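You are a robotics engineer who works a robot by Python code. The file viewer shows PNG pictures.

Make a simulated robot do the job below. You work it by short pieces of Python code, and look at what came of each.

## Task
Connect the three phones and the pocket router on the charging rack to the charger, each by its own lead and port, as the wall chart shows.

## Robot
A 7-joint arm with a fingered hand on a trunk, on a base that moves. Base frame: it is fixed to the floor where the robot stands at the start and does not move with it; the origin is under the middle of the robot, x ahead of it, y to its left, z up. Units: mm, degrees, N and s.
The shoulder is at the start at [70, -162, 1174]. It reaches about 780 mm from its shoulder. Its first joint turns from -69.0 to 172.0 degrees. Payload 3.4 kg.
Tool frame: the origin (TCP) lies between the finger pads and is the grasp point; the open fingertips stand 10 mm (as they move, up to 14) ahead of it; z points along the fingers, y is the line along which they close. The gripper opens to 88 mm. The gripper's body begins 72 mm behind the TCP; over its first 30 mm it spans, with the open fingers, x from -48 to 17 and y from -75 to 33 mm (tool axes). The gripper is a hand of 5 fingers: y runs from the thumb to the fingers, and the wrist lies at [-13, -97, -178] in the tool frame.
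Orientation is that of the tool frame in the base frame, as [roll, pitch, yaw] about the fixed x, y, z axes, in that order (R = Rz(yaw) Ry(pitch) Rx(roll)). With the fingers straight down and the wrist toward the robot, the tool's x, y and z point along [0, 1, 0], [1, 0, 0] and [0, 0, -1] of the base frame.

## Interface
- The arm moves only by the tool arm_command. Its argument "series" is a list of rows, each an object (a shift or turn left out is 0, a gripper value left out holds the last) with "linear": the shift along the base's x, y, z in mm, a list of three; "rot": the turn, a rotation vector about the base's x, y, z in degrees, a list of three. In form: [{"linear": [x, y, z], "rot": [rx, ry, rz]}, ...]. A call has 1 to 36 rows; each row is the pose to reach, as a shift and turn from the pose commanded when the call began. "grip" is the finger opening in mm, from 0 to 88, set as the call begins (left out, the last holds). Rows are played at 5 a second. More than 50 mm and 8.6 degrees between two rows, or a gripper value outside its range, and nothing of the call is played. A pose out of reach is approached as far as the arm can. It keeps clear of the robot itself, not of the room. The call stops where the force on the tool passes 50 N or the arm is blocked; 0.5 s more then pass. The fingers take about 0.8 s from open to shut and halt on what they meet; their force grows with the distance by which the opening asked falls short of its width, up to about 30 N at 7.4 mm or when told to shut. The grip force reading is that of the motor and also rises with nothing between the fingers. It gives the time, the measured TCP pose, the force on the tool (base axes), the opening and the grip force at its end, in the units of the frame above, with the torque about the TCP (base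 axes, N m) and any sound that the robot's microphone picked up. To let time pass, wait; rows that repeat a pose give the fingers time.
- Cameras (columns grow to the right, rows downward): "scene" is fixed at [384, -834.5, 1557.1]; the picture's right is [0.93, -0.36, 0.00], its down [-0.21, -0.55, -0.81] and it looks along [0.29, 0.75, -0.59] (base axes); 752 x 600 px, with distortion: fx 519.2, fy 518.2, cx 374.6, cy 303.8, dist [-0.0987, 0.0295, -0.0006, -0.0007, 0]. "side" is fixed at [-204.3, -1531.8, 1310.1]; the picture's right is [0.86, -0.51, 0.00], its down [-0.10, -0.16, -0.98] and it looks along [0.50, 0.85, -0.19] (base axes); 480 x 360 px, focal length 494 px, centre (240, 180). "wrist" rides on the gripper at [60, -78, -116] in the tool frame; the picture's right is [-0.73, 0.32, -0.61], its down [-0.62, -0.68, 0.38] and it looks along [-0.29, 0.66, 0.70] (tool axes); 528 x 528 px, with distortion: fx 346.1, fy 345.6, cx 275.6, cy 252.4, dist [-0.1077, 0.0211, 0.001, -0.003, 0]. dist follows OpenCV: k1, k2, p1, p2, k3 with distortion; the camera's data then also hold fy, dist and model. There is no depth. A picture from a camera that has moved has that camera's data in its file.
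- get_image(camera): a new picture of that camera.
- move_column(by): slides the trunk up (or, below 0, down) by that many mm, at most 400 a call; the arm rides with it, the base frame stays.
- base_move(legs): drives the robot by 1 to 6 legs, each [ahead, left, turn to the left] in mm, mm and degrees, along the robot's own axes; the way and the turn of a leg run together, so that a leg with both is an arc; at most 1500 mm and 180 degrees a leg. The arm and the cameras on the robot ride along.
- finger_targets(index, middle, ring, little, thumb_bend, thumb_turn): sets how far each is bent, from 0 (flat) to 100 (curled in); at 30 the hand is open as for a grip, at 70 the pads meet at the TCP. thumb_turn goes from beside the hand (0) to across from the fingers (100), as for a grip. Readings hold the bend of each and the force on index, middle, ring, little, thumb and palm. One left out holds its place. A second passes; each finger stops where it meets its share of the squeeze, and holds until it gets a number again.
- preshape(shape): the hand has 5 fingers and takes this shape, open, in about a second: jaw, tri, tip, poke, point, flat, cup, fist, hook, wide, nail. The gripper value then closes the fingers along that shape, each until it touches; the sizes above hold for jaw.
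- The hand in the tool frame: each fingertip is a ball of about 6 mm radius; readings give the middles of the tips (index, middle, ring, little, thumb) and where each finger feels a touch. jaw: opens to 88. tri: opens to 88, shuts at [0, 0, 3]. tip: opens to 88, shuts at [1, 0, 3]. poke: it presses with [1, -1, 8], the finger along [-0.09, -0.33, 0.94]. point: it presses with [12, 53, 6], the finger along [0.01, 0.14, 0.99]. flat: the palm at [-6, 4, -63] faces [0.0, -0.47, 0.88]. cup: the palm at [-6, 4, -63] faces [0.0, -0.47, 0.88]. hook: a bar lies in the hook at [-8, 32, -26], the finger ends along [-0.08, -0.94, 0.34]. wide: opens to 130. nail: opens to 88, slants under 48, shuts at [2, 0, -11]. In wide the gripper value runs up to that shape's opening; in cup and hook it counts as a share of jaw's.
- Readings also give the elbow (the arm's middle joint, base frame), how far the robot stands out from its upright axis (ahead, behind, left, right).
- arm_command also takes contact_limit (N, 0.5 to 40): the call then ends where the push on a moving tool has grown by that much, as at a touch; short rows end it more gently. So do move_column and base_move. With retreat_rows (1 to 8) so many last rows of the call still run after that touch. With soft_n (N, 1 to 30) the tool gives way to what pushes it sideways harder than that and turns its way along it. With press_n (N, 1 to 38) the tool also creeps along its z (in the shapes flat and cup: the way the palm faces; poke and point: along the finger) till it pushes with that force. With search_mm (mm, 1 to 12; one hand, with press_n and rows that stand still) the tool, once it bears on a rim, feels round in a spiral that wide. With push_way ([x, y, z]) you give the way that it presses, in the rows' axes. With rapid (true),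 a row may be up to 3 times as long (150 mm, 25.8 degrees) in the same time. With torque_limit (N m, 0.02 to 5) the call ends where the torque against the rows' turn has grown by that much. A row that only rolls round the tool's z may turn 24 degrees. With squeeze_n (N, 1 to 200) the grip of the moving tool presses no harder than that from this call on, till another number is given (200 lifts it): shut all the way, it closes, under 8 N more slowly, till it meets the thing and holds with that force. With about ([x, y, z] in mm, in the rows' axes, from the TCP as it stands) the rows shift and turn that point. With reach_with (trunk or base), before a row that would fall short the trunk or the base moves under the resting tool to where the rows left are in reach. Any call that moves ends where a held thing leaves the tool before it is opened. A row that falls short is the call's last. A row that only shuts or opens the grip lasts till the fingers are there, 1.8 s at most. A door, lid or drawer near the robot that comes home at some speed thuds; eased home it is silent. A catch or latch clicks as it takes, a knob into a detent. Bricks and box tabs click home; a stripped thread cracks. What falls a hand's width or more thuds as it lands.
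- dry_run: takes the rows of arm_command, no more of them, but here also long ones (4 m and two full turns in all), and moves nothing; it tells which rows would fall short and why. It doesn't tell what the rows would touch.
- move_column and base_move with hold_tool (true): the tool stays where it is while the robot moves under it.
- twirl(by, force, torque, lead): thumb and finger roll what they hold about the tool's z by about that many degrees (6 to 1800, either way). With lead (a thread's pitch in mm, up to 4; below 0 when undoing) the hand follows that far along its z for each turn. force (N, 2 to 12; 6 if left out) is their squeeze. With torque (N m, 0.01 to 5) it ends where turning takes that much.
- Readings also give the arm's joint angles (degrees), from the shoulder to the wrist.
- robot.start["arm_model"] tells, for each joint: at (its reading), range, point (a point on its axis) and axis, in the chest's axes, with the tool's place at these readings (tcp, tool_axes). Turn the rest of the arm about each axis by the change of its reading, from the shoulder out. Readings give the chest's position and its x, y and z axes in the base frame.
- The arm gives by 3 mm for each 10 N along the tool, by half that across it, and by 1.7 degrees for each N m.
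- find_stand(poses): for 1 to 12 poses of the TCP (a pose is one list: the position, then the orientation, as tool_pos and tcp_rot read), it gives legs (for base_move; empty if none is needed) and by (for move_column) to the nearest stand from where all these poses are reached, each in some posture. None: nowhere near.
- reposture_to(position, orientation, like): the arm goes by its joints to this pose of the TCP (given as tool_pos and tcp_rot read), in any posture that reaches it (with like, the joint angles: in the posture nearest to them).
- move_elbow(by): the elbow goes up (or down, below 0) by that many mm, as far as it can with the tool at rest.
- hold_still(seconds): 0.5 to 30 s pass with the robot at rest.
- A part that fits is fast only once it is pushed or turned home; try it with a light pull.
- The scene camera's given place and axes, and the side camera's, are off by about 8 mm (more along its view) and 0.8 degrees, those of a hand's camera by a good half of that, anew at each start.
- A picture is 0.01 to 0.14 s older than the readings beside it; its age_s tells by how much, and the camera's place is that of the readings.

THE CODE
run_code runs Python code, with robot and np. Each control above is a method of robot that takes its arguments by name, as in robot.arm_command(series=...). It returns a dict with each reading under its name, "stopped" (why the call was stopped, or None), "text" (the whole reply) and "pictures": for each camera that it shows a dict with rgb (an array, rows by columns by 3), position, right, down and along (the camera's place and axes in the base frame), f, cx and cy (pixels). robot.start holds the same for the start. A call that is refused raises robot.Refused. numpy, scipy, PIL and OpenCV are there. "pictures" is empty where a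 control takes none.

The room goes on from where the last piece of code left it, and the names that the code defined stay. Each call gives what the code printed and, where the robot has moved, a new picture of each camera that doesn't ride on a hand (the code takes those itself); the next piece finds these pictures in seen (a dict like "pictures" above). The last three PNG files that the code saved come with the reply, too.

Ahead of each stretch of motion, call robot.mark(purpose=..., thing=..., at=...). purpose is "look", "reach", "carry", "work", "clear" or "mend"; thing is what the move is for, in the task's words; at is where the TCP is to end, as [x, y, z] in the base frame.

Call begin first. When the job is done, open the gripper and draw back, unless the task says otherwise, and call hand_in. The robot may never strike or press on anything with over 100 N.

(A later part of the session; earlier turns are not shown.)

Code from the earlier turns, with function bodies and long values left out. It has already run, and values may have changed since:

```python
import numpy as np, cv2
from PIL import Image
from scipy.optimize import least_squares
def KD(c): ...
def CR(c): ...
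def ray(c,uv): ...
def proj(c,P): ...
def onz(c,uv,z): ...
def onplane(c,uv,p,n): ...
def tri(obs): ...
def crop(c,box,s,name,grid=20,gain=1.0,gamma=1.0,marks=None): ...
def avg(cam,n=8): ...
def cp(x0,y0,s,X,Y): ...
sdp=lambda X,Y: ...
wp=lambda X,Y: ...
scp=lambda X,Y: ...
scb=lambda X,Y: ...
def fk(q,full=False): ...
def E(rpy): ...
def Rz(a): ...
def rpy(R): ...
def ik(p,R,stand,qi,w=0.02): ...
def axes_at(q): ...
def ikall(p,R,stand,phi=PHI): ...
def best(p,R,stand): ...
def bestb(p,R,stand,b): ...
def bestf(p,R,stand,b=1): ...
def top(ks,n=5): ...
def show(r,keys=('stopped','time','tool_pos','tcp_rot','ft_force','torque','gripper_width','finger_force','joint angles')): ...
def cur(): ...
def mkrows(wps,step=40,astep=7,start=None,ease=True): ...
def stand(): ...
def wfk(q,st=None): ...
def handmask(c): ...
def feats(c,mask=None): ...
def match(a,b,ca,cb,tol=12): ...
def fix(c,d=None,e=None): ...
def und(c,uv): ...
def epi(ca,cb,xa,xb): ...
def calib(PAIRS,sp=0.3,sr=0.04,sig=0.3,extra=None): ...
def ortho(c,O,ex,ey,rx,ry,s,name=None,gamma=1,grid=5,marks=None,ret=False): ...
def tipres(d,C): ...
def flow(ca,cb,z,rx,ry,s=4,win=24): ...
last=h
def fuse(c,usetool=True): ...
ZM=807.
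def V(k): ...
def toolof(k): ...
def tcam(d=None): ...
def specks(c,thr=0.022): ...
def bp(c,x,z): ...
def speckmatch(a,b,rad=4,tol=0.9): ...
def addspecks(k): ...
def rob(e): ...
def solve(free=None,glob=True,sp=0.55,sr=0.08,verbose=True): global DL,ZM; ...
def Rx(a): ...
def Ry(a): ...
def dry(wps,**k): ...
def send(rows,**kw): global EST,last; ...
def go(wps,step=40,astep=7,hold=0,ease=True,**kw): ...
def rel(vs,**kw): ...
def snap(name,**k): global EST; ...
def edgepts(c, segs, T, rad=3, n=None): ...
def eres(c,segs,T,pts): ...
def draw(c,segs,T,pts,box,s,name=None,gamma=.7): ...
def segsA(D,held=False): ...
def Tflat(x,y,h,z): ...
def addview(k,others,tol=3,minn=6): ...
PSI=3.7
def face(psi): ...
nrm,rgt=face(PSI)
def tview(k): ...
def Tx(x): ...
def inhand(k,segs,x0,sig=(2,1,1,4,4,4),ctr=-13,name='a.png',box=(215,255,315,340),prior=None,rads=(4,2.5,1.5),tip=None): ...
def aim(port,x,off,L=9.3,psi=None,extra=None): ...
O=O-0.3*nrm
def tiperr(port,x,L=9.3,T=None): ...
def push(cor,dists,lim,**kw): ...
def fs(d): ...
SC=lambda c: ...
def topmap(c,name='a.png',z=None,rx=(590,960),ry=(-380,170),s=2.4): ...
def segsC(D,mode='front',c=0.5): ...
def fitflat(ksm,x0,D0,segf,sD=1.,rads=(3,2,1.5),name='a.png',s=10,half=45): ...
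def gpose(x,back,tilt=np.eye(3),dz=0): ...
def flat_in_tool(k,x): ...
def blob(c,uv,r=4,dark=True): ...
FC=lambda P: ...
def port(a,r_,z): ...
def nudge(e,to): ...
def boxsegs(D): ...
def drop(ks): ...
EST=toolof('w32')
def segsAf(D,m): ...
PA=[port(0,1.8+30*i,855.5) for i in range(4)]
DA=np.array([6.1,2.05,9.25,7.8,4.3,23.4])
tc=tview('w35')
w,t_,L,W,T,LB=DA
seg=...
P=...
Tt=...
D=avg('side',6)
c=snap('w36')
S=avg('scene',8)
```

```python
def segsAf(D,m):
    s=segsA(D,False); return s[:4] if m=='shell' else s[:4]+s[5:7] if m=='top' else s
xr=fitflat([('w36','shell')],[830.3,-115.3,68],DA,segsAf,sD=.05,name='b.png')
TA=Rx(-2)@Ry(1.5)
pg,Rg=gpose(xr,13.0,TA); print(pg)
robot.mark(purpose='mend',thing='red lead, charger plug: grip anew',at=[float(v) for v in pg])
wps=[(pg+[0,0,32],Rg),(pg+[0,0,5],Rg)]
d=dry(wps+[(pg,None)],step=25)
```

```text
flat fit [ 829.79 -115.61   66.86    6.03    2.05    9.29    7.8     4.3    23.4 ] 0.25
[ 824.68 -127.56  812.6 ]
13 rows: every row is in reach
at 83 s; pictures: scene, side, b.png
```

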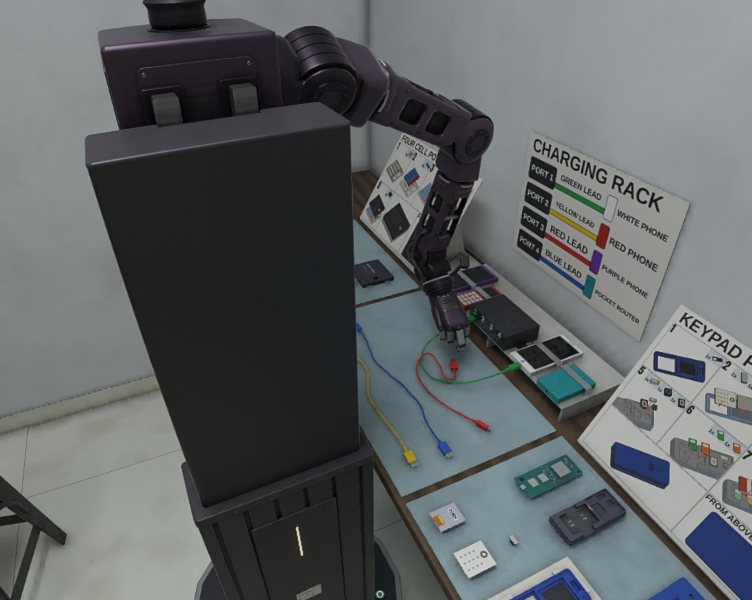

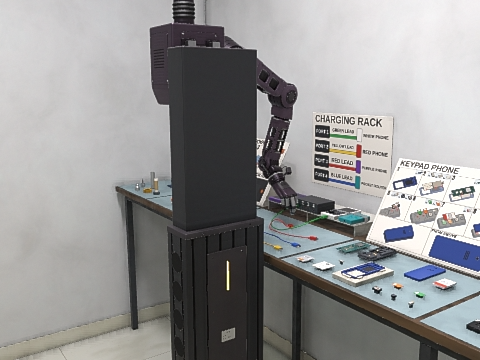

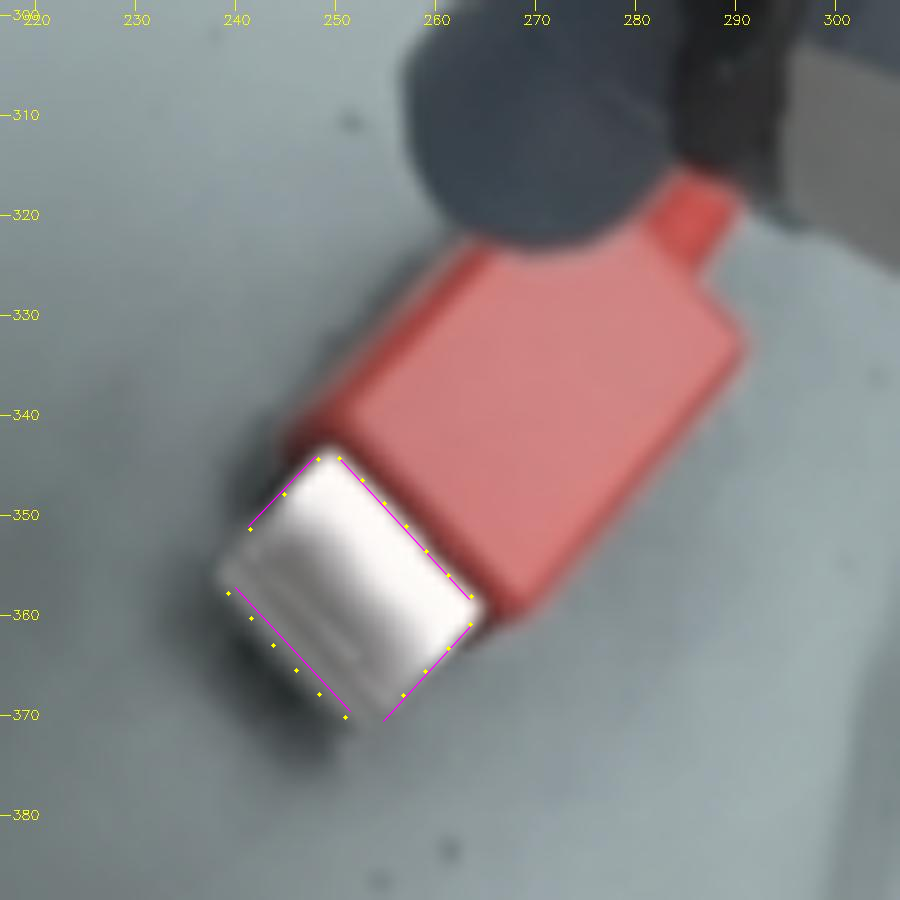

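```python
go(wps,step=20,grip=27)
c=snap('w37'); print('off',pg-EST[0],last['fingertips'])
xr=fitflat([('w37','f')],xr[:3],DA,segsAf,sD=.03)
crop(c,(0,0,528,528),2,'b.png',50,gamma=.8)
```

```text
stopped: None | time: 86.5 | tool_pos: [823.2, -129.2, 816.3] | tcp_rot: [178.1, -1.6, 66.8] | ft_force: [-0.4, -0.6, 0.1] | torque: [-0.01, 0.03, 0.01] | gripper_width: 27.0 | finger_force: 0.1 | joint angles: [23.5, 58.3, -122.1, 90.0, -155.6, 61.2, 28.2]
speck links {'w5': 7, 'w6': 6, 'w8': 16, 'w9': 23, 'w15': 24, 'w20': 7, 'w28': 6, 'w35': 16, 'w36': 16}
w37 [-1.01  0.07  1.03  0.06  0.   -0.03] +- [0.08 0.09 0.09] tool [ 821.84 -128.82  817.13] [178.12  -1.76  66.82]
off [ 2.84  1.26 -4.53] [[6.3, 18.7, 3.3], [-6.3, 19.1, 2.5], [-20.6, -5.1, -47.0], [-31.5, -6.5, -53.7], [0.2, -20.5, 2.9]]
flat fit [ 829.97 -115.39   70.03    6.11    2.06    9.25    7.85    4.34   23.4 ] 0.14
at 87 s; pictures: scene, side, a.png, b.png
```

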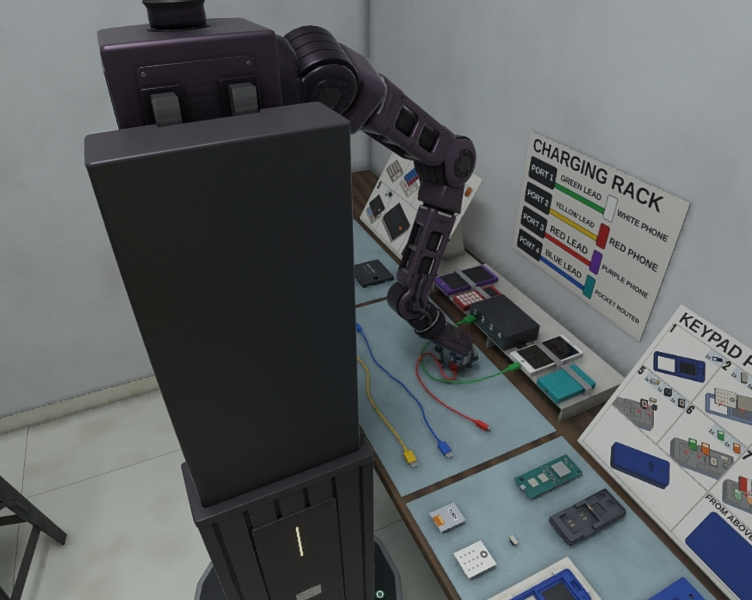

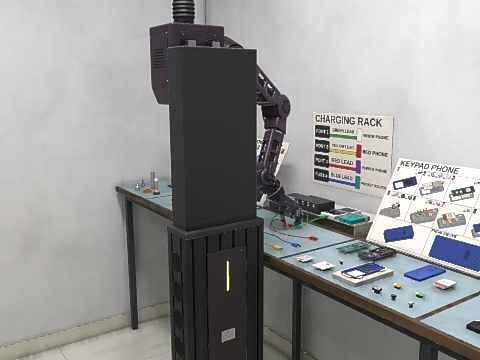

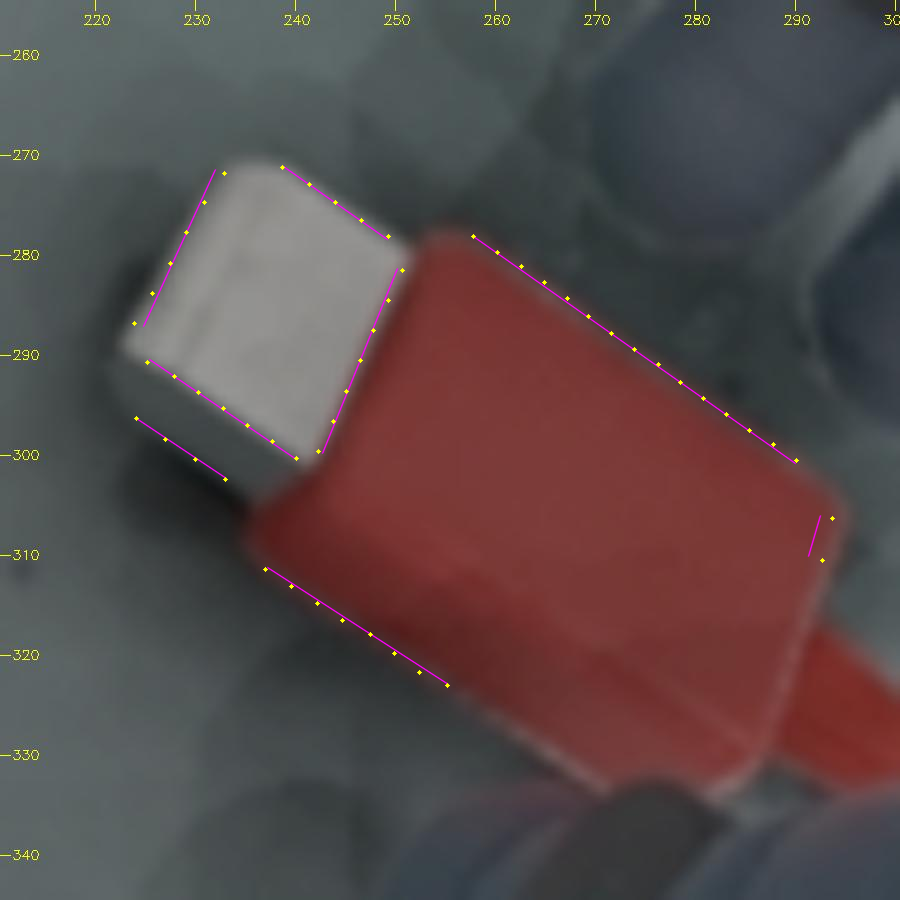

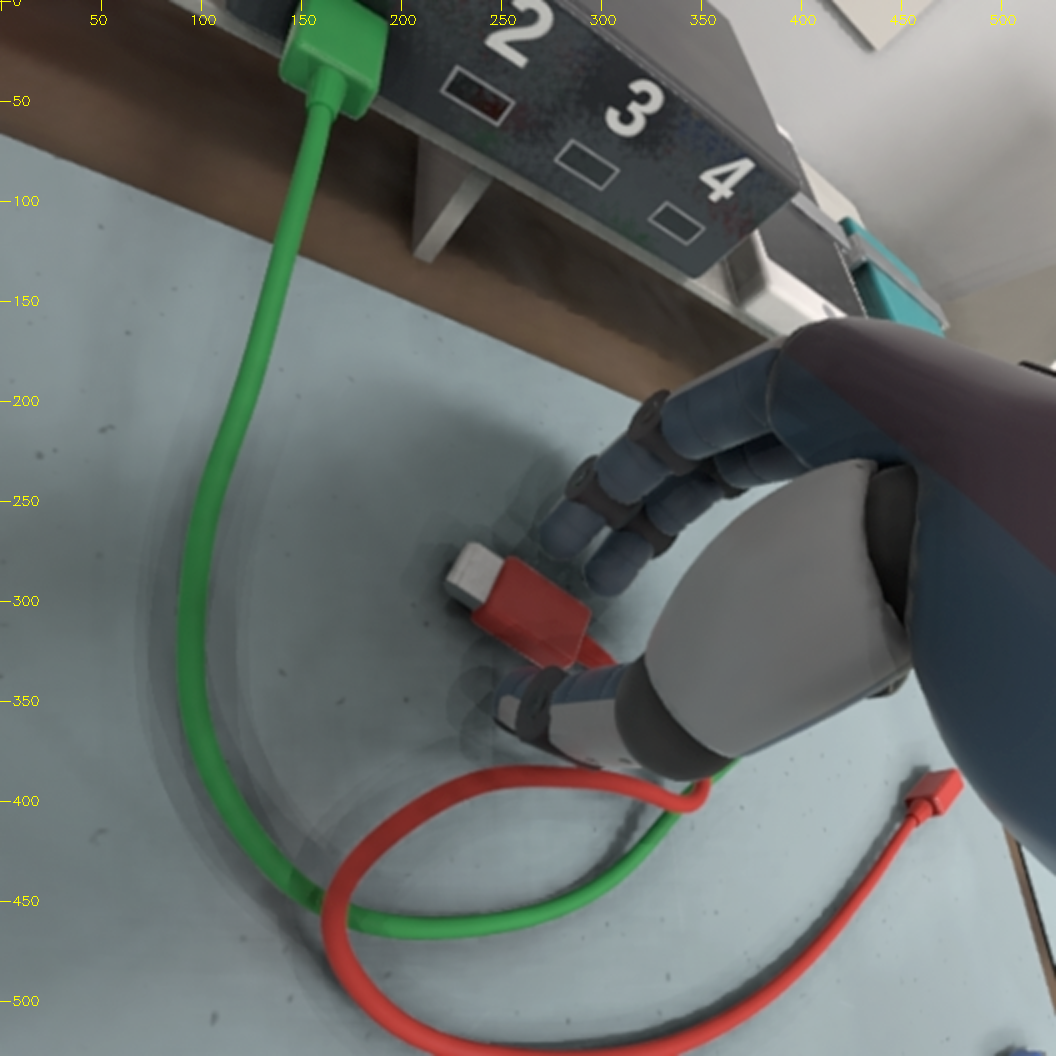

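```python
def fit6(ksm,x0,D,segf,rads=(2.5,1.5),zs=3):
    Tf=lambda x:(np.array(x[:3]),E([180,0,x[5]])@Ry(x[4])@Rx(x[3])); x=np.array([x0[0],x0[1],ZM+D[4],0,0,x0[2]]); xi=x.copy()
    for rad in rads:
        P={k:edgepts(V(k),segf(D,m),Tf(x),rad) for k,m in ksm}
        r=least_squares(lambda x:np.r_[np.concatenate([rob(eres(V(k),segf(D,m),Tf(x),P[k])/.3) for k,m in ksm]),(x[2]-xi[2])/zs,x[3:5]/10],x); x=r.x
    print('6dof',x,'height',x[2]-ZM); return x
fit6([('w37','f'),('w36','shell')],xr[:3],DA,segsAf)
pg,Rg=gpose(xr,13.0,TA); d=(pg-EST[0])*[.75,.75,1]; print(d)
go([(EST[0]+d*[1,1,.6],Rg),(EST[0]+d,Rg)],step=10)
send([{'linear':[0,0,0]}]*4,grip=0,squeeze_n=16,press_n=4)
print(last['finger forces'],last['fingertips'])
c=snap('w38')
pri=flat_in_tool('w38',xr); print(pri); pri[1]=0
xa=inhand('w38',segsA(DA,True),pri,sig=(2,.6,.5,3,3,5),prior=pri)
```

```text
6dof [ 829.63 -115.38  807.91   -0.43   -5.42   66.17] height 4.80718239335522
[ 2.77  0.91 -4.53]
stopped: None | time: 87.3 | tool_pos: [825.9, -128.7, 812.9] | tcp_rot: [178.2, -1.2, 70.0] | ft_force: [0.2, -0.2, 0.9] | torque: [0.0, 0.04, 0.0] | gripper_width: 27.5 | finger_force: 0.0 | joint angles: [23.1, 57.7, -122.8, 88.6, -157.5, 60.7, 26.9]
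    touch : [None, None, None, None, [2.8, -22.8, 10.3]]
stopped: None | time: 89.8 | tool_pos: [825.7, -128.5, 812.1] | tcp_rot: [178.2, -1.3, 70.2] | ft_force: [0.4, 1.3, 3.0] | torque: [0.04, 0.06, -0.02] | gripper_width: 10.4 | finger_force: 15.7 | joint angles: [23.1, 57.6, -122.8, 88.4, -157.6, 60.6, 26.8]
    mean force : [-0.45, 0.5, 3.48]
    touch : [[7.3, 6.7, 3.7], [-8.2, 7.4, 2.3], None, None, [0.2, -9.2, 4.5]]
[8.4, 7.0, 0.1, 0.1, 18.5, 0.0] [[7.2, 11.1, 3.5], [-7.9, 10.0, 2.3], [-21.1, -4.2, -53.9], [-31.0, -4.0, -59.5], [0.3, -12.8, 2.5]]
speck links {'w5': 7, 'w6': 7, 'w8': 16, 'w9': 21, 'w15': 24, 'w20': 7, 'w28': 7, 'w29': 7, 'w35': 12, 'w36': 13, 'w37': 65}
w38 [-0.97  0.46 -0.05  0.04  0.01  0.02] +- [0.07 0.06 0.06] tool [ 825.01 -127.33  812.68] [178.21  -1.29  70.27]
[12.79  0.47  5.54  1.79 -1.29  0.21]
w38 in hand [12.94  0.2   5.31  1.78 -2.25  2.65] +- [0.19 0.29 0.41 0.71 1.   0.69] res 0.17 centre [-0.04 -0.4   4.8 ] tip [22.22  0.63  5.68]
at 90 s; pictures: scene, side, a.png
```

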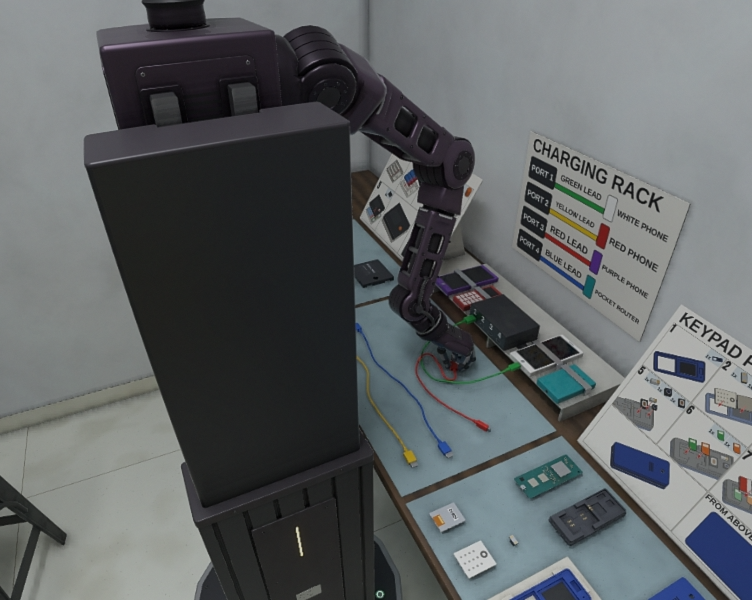

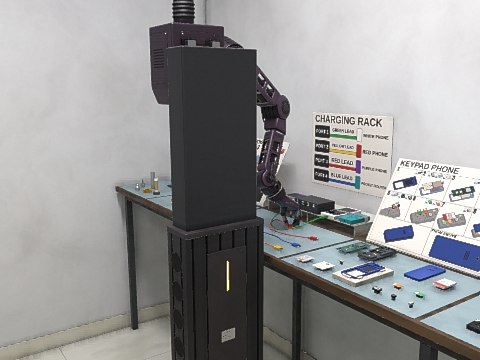

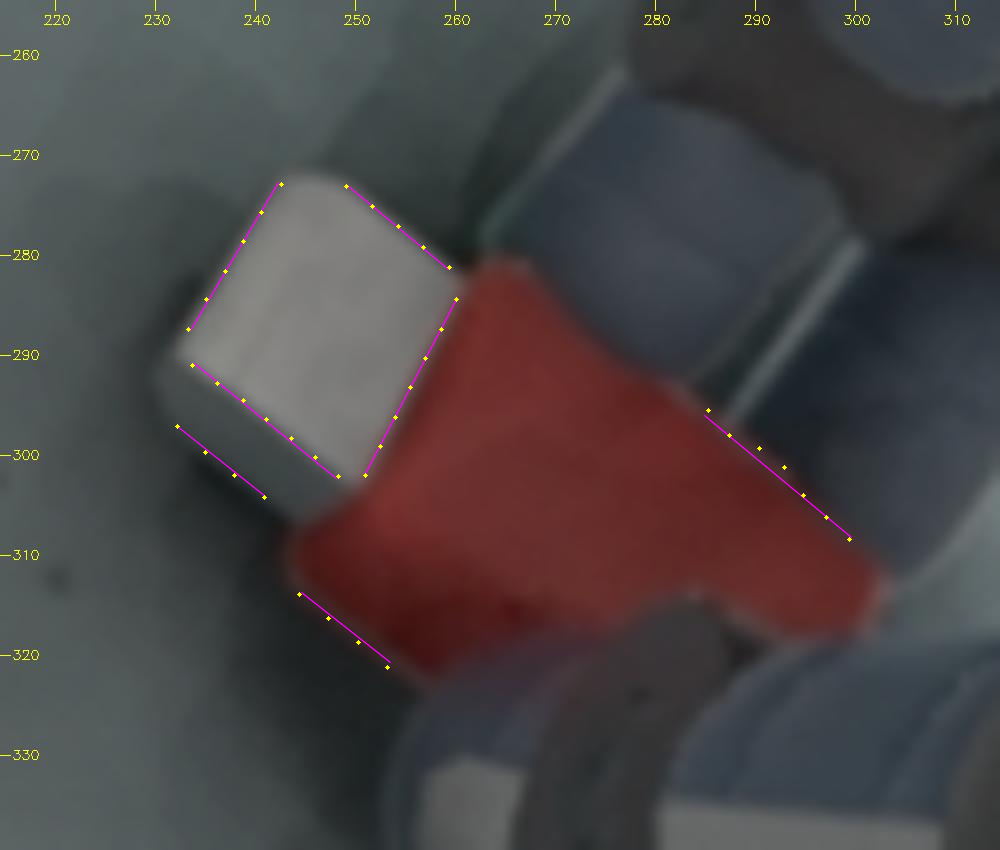

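```python
Image.fromarray(np.vstack([ortho(V(k),O,rgt,[0,0,1],(15,105),(-8,8),16,grid=2,gamma=.7) for k in ('w37','w38','w8')])).save('c.png')
robot.mark(purpose='carry',thing='red lead, charger plug to port 3',at=[895,-110,861])
pria=xa.copy(); pria[:3]=[13.2,0.3,5.5]
p,R=aim(PA[2],xa,12); print(p,rpy(R))
go([(EST[0]+[3,2,22],None),(p-25*nrm,R),(p,R)],step=20,astep=7)
print(last['finger forces'],last['fingertips'])
c=snap('w39'); crop(c,(0,0,528,528),2,'b.png',50,gamma=.8)
xa=inhand('w39',segsA(DA,True),xa,sig=(2,.4,.5,3,2,5),prior=pria); e=tiperr(PA[2],xa)
```

```text
[ 883.34 -111.16  860.31] [178.12  -2.16   6.42]
stopped: None | time: 92.9 | tool_pos: [885.0, -111.9, 858.5] | tcp_rot: [177.9, -2.0, 6.2] | ft_force: [-0.8, 0.7, -0.2] | torque: [-0.02, 0.07, 0.0] | gripper_width: 10.4 | finger_force: 16.0 | joint angles: [26.2, 71.5, -107.0, 75.2, -90.5, 49.2, 6.4]
    touch : [[7.0, 7.0, 2.6], [-8.0, 7.0, 2.9], None, None, [-0.9, -9.3, 1.9]]
[7.7, 7.1, 0.0, 0.1, 14.7, 0.0] [[7.0, 9.2, 2.9], [-7.9, 10.0, 2.3], [-21.4, -3.6, -54.6], [-31.0, -4.0, -59.5], [0.3, -12.8, 2.5]]
speck links {'w5': 6, 'w8': 13, 'w9': 9, 'w15': 7, 'w32': 8, 'w35': 10, 'w36': 14, 'w37': 12, 'w38': 10}
w39 [-0.3   0.22  0.15 -0.09  0.04  0.07] +- [0.07 0.13 0.13] tool [ 883.98 -111.54  859.52] [177.75  -1.94   6.3 ]
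w39 in hand [12.69  0.06  5.65  3.23 -4.2   1.54] +- [0.19 0.27 0.38 0.79 1.08 0.75] res 0.24 centre [-0.27 -0.29  4.69] tip [21.97  0.31  6.33]
tip: ahead -11.65 right 0.22 up -1.54 plug rpy vs port [ 1.03 -2.2  -0.91]
at 93 s; pictures: scene, side, c.png, b.png, a.png
```

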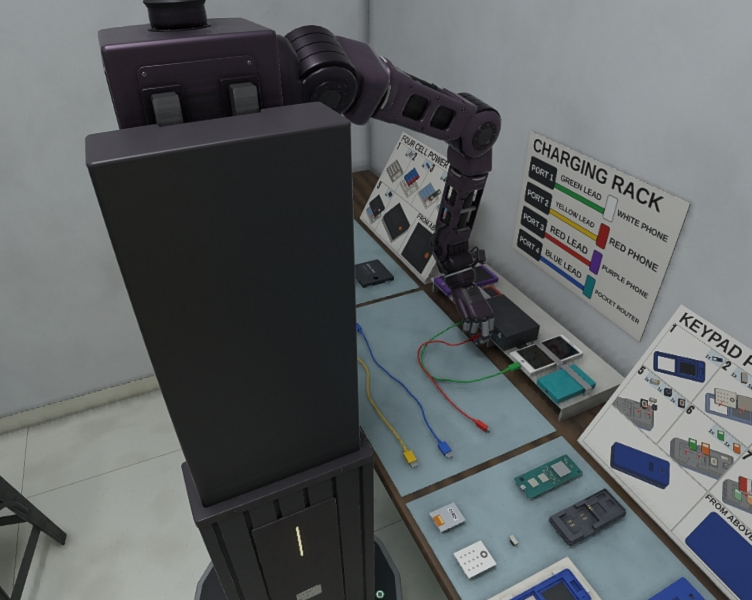

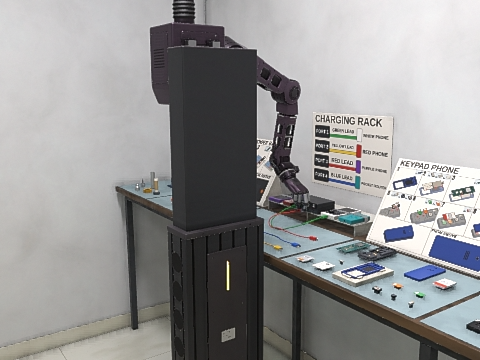

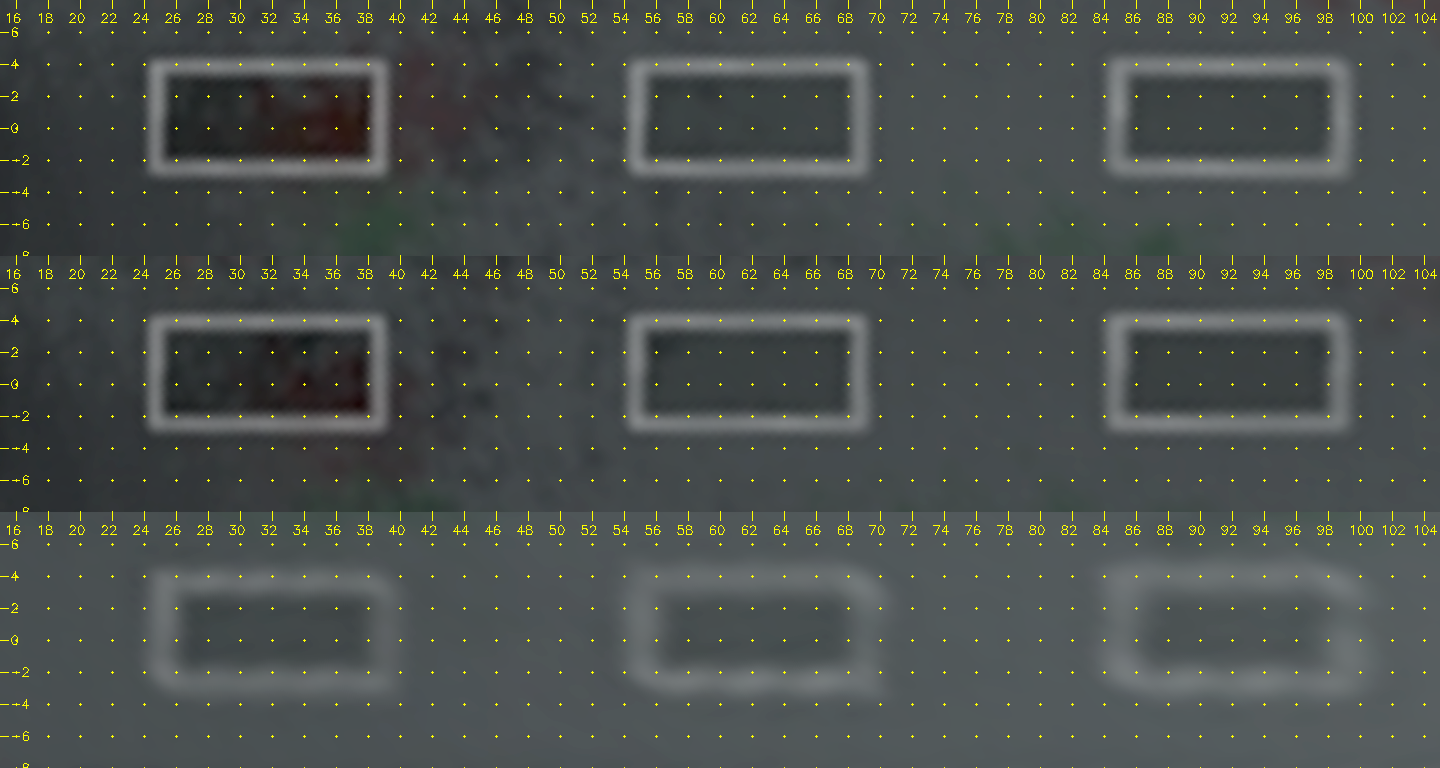

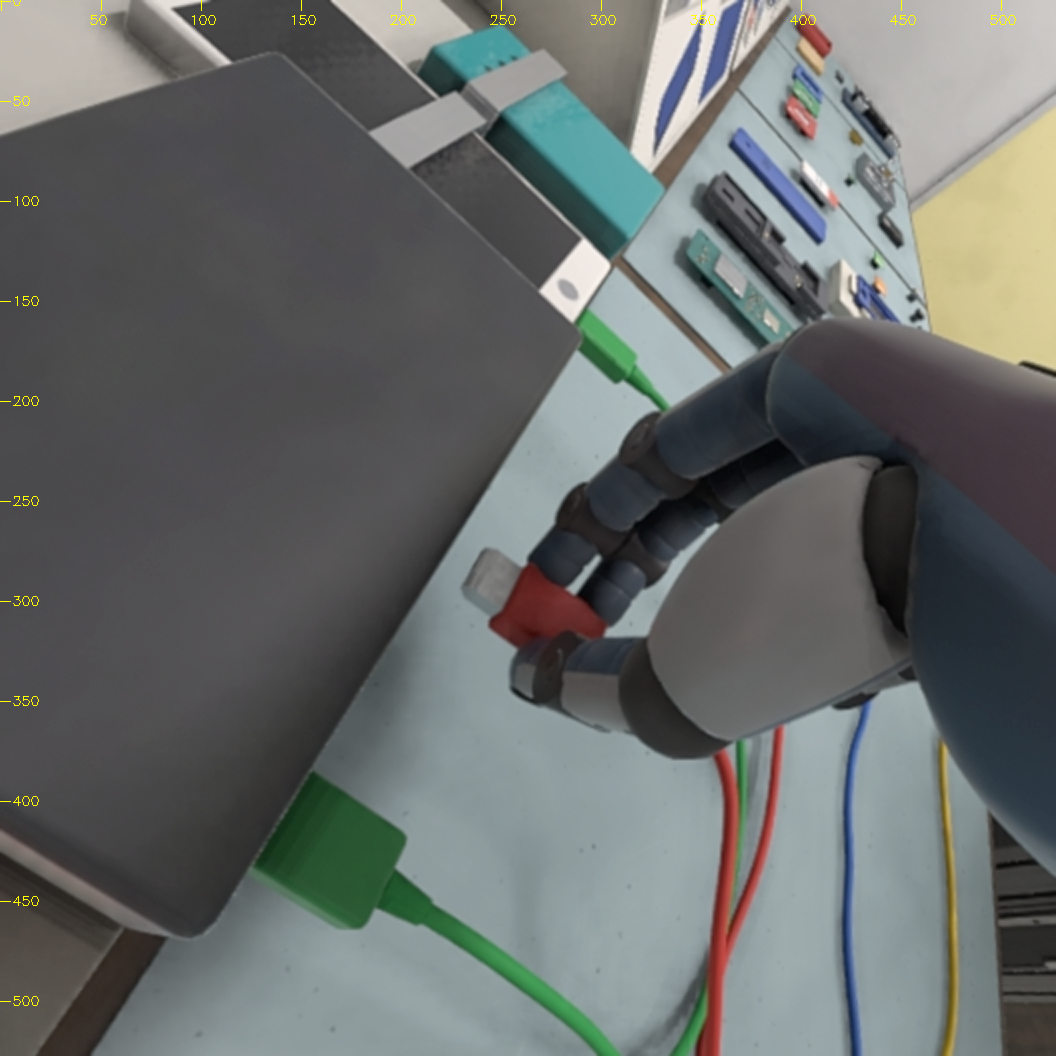

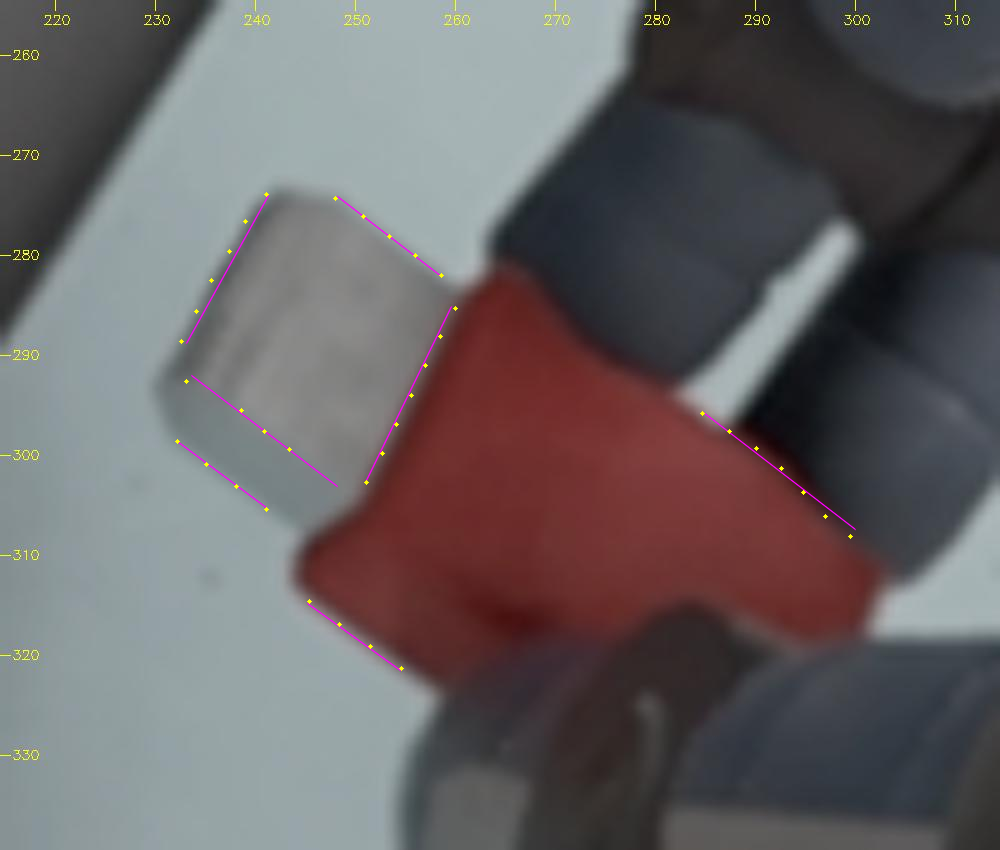

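```python
PA=[port(0,1.8+30*i,855.65) for i in range(4)]
robot.mark(purpose='work',thing='red lead, charger plug into port 3',at=[903,-110,860])
xm=xa.copy(); xm[3:]=(xa[3:]*2+pria[3:])/3
p,R=aim(PA[2],xa,2.2); R=aim(PA[2],xm,2.2)[1]; p=PA[2]-2.2*nrm-R@(Tx(xa)[0]+Tx(xa)[1]@[9.3,0,0])
go([(p,R)],step=6)
c=snap('w40'); crop(c,(200,230,340,360),7,'b.png',10,gamma=.8)
e=tiperr(PA[2],xa)
x_=inhand('w40',segsA(DA,True)[3:],xa,sig=(2,.3,.3,1,1,2),prior=xa,rads=(2,1.5)); tiperr(PA[2],x_)
```

```text
stopped: None | time: 93.8 | tool_pos: [893.6, -113.1, 860.7] | tcp_rot: [177.5, -3.6, 5.6] | ft_force: [-0.5, 0.0, -1.3] | torque: [-0.01, 0.0, 0.01] | gripper_width: 10.4 | finger_force: 16.0 | joint angles: [26.2, 71.3, -106.9, 73.7, -90.3, 49.8, 6.9]
    touch : [[7.9, 6.9, 2.8], [-7.9, 6.8, 2.8], None, None, [-0.4, -9.6, 2.3]]
speck links {'w8': 8, 'w9': 7, 'w32': 8, 'w35': 8, 'w36': 9, 'w37': 8, 'w38': 6, 'w39': 18}
w40 [ 0.09 -0.85 -0.18 -0.07 -0.09  0.02] +- [0.1  0.15 0.19] tool [ 893.39 -110.62  860.33] [177.42  -3.62   5.63]
tip: ahead -2.04 right 0.20 up -0.23 plug rpy vs port [ 0.76 -0.5  -0.21]
w40 in hand [12.39  0.26  5.72  2.86 -4.33  2.68] +- [0.17 0.2  0.31 0.91 0.86 0.61] res 0.15 centre [-0.56 -0.34  4.74] tip [21.65  0.7   6.42]
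tip: ahead -2.33 right 0.61 up -0.32 plug rpy vs port [ 0.46 -0.59  0.94]
at 94 s; pictures: scene, side, b.png, a.png
```

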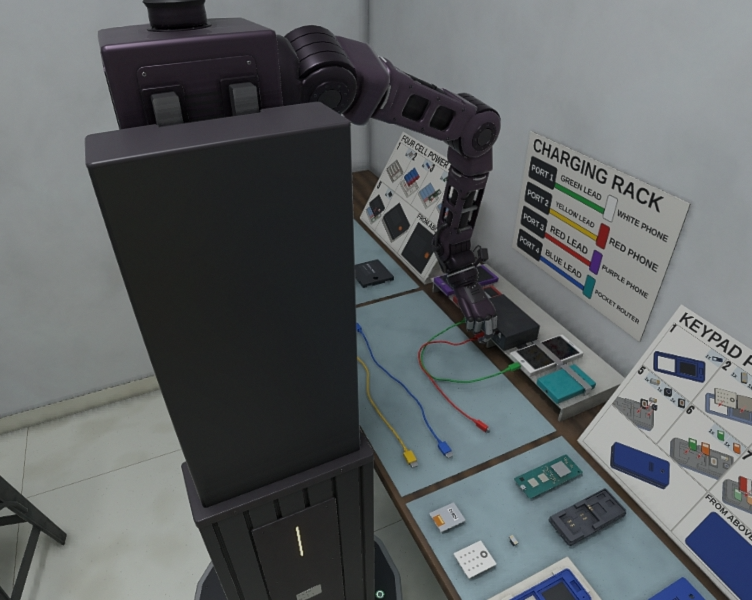

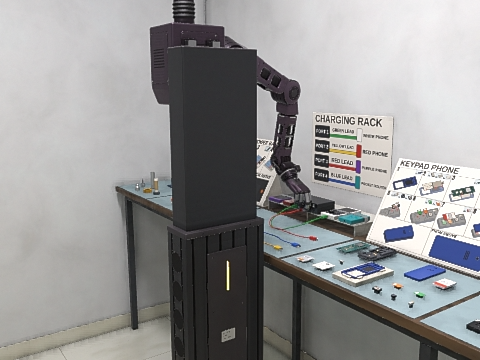

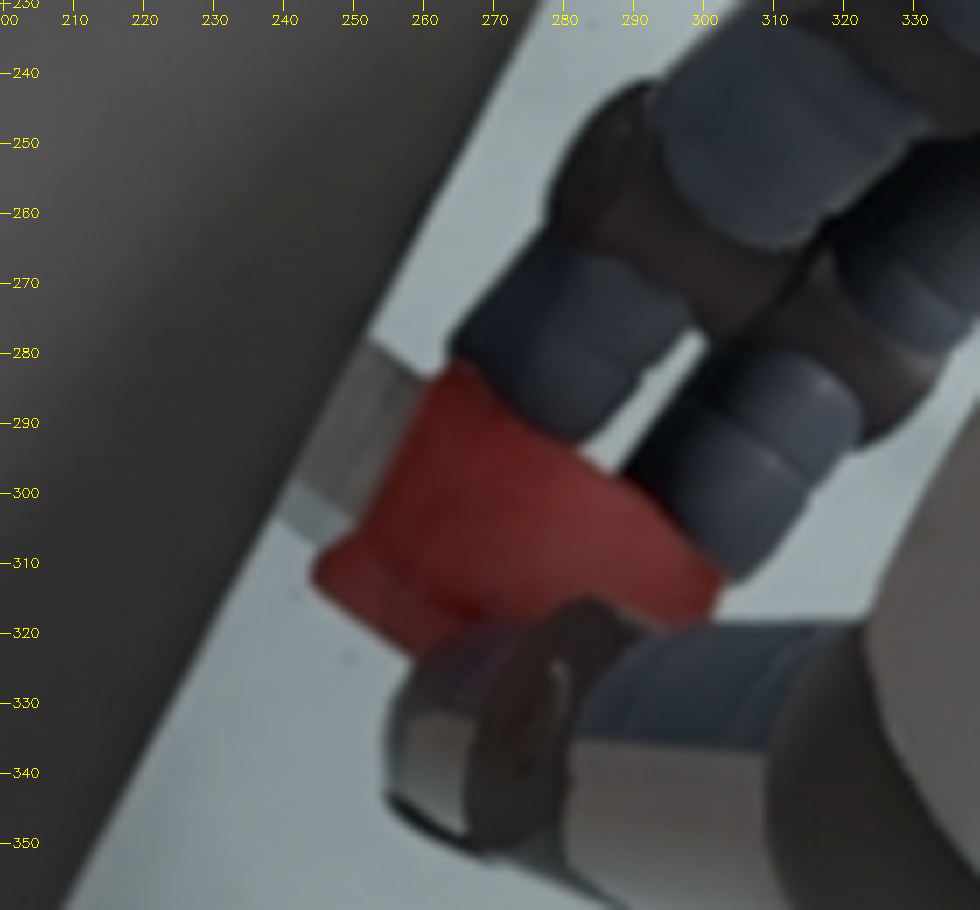

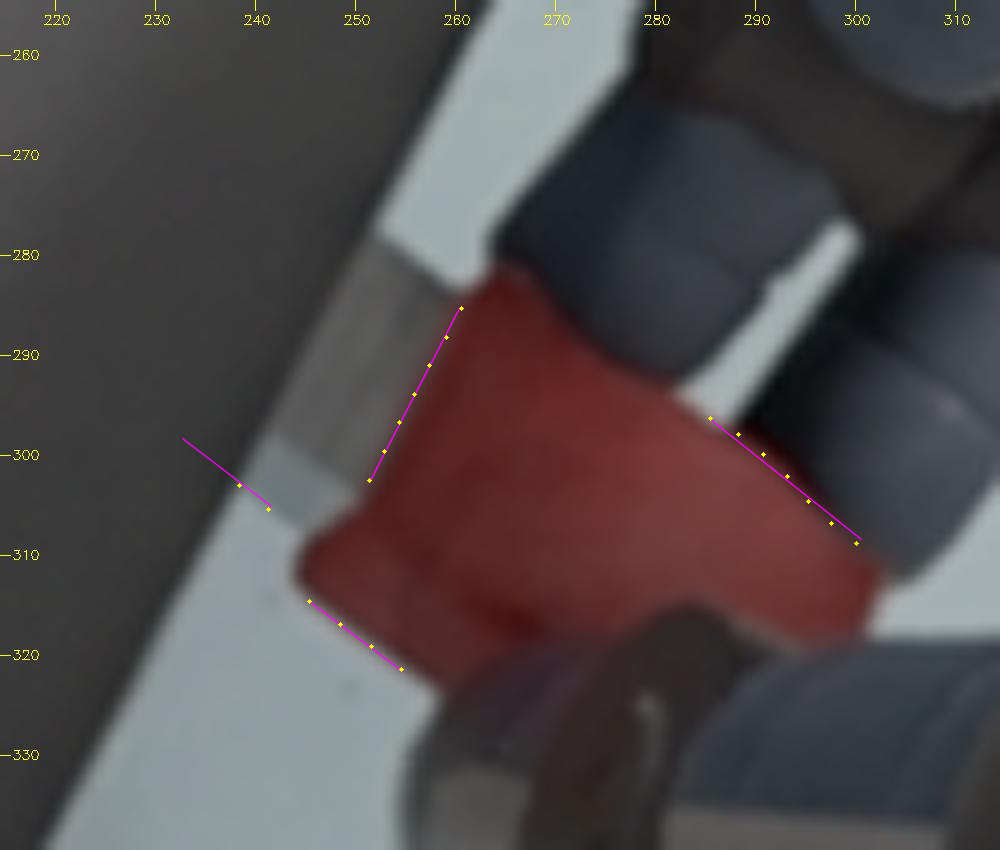

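```python
push((-.3,.2),np.arange(1.5,15.1,1.5),10)
print(last['finger forces'],last['fingertips'])
c=snap('w41'); crop(c,(200,230,340,360),7,'b.png',10,gamma=.8); e=tiperr(PA[2],xa)
ims=[ortho(V(k),PA[2]+[0,0,4.3],rgt,nrm,(-16,14),(-38,4),16,gamma=.7) for k in ('w40','w41')]
Image.fromarray(np.hstack(ims)).save('a.png')
```

```text
stopped: stopped in row 10: the force on the tool changed by as much as was asked; the commanded pose now lies on the row's line, as far along as the tool got | time: 96.4 | tool_pos: [900.8, -111.7, 859.2] | tcp_rot: [177.3, -3.3, 5.5] | ft_force: [-4.4, -1.9, 0.2] | torque: [0.02, 0.01, -0.03] | gripper_width: 10.3 | finger_force: 16.4 | joint angles: [25.5, 70.9, -106.3, 71.0, -87.9, 49.9, 3.3]
    touch : [[7.2, 7.2, 3.5], [-7.1, 7.4, 3.5], None, None, [-1.6, -9.3, 1.7]]
    stopped in row 10 : the force on the tool changed by as much as was asked; the commanded pose now lies on the row's line, as far along as the tool got
[8.1, 8.5, 0.0, 0.1, 14.8, 0.1] [[7.0, 9.2, 2.9], [-6.9, 10.4, 3.5], [-21.4, -3.6, -54.6], [-31.0, -4.0, -59.5], [-1.0, -13.0, 1.5]]
speck links {'w8': 8, 'w32': 8, 'w35': 10, 'w36': 6, 'w37': 6, 'w39': 14, 'w40': 18}
w41 [0.09 0.33 0.52 0.03 0.01 0.01] +- [0.1  0.15 0.21] tool [ 900.42 -109.93  860.17] [177.36  -3.21   5.52]
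tip: ahead 4.98 right 0.01 up -0.55 plug rpy vs port [ 0.68 -0.91 -0.1 ]
at 96 s; pictures: scene, side, b.png, a.png
```

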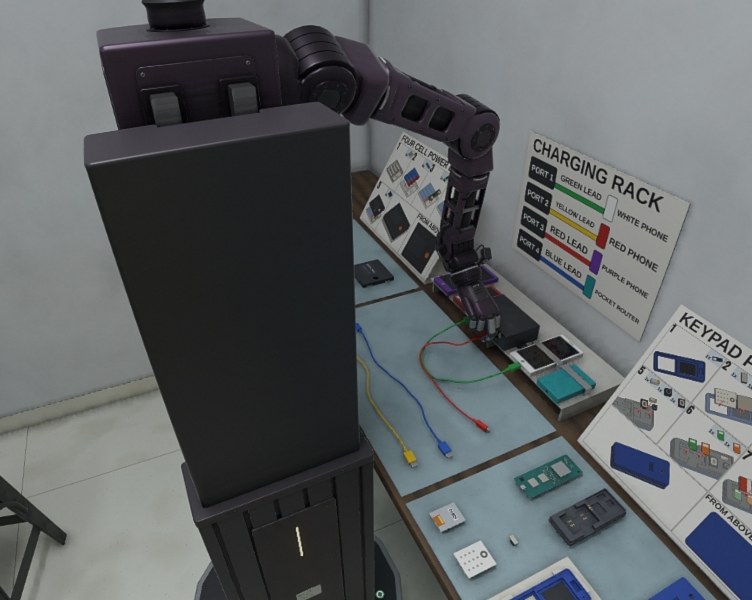

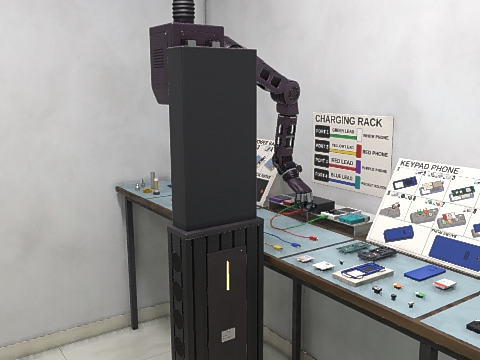

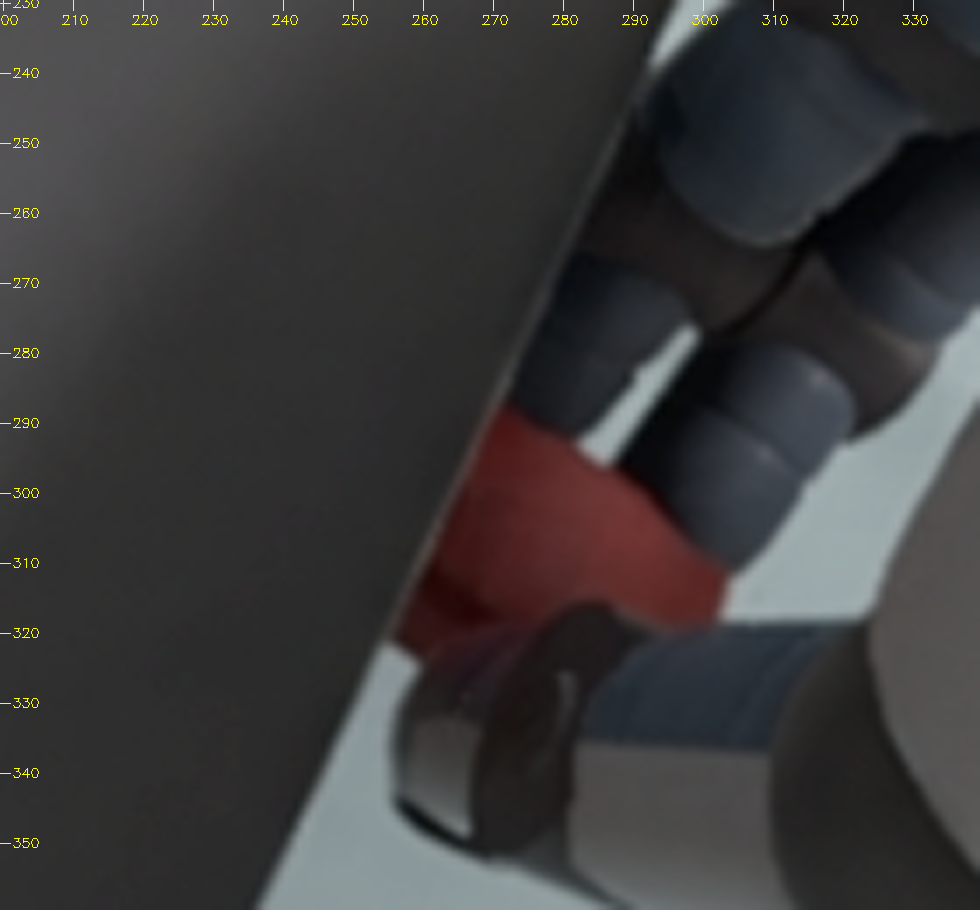

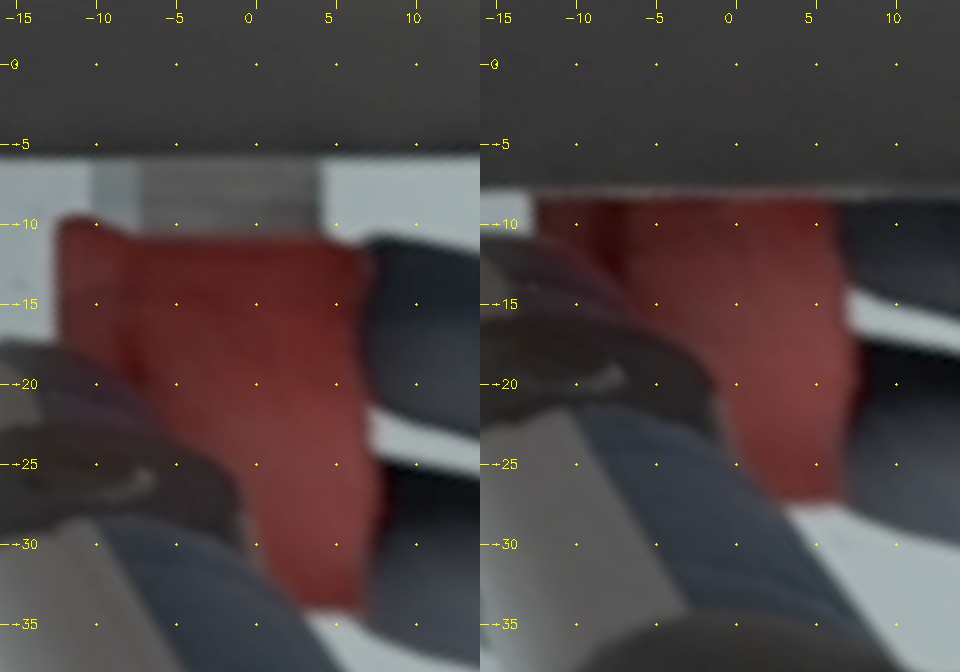

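```python
def regrip(P,gap,back,pitch,op,dz=2.4,right=0,sq=28,roll=0):
    global EST
    f=np.array(last['ft_force']); c0=EST[0]-0.42*f*[1,1,0]
    tgt=P-(gap+back)*nrm+right*rgt+[0,0,dz]; R=E([180,0,PSI])@Rx(roll)@Ry(pitch)
    rows=mkrows([(tgt,R)],8,6,start=(c0,EST[1]),ease=False)
    send([{'linear':[0,0,0]}]+rows,grip=op); EST=(tgt,R)
    return send([{'linear':[0,0,0]}],grip=0,squeeze_n=sq)
regrip(PA[2],4.3,14.8,12,22)
c=snap('w42'); print(FC(EST[0]),last['fingertips'],last['finger forces']); crop(c,(200,230,340,360),7,'b.png',10,gamma=.8)
ortho(c,PA[2]+[0,0,4.3],rgt,nrm,(-16,14),(-38,4),16,'a.png',gamma=.7);
```

```text
stopped: None | time: 99.5 | tool_pos: [898.3, -111.3, 856.8] | tcp_rot: [179.8, -12.5, 4.0] | ft_force: [-0.1, 0.0, -0.3] | torque: [-0.02, -0.02, -0.03] | gripper_width: 22.3 | finger_force: 0.0 | joint angles: [26.4, 70.6, -108.5, 77.2, -101.6, 48.5, 24.7]
stopped: None | time: 100.4 | tool_pos: [898.7, -111.2, 857.0] | tcp_rot: [179.7, -12.5, 3.9] | ft_force: [-0.5, 0.1, 0.3] | torque: [-0.02, 0.03, 0.02] | gripper_width: 13.0 | finger_force: 27.9 | joint angles: [26.4, 70.6, -108.5, 77.1, -101.6, 48.6, 24.6]
    mean force : [-0.17, -0.07, 0.18]
    touch : [[6.4, 7.6, 3.5], [-7.3, 7.4, 2.6], None, None, [-0.2, -9.1, 1.8]]
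speck links {'w8': 7, 'w9': 6, 'w15': 8, 'w35': 7, 'w37': 12, 'w38': 9, 'w39': 13, 'w40': 12, 'w41': 15}
w42 [-0.13  0.13  0.45  0.02  0.01  0.04] +- [0.12 0.18 0.21] tool [ 898.43 -110.01  857.36] [179.79 -12.49   3.91]
[-19.31  61.87 857.36] [[7.1, 11.1, 3.1], [-7.0, 11.6, 3.6], [-21.6, -5.9, -47.3], [-30.2, -7.6, -52.5], [0.5, -13.0, 1.8]] [6.4, 6.6, 0.0, 0.0, 13.4, 0.1]
at 100 s; pictures: scene, side, b.png, a.png
```

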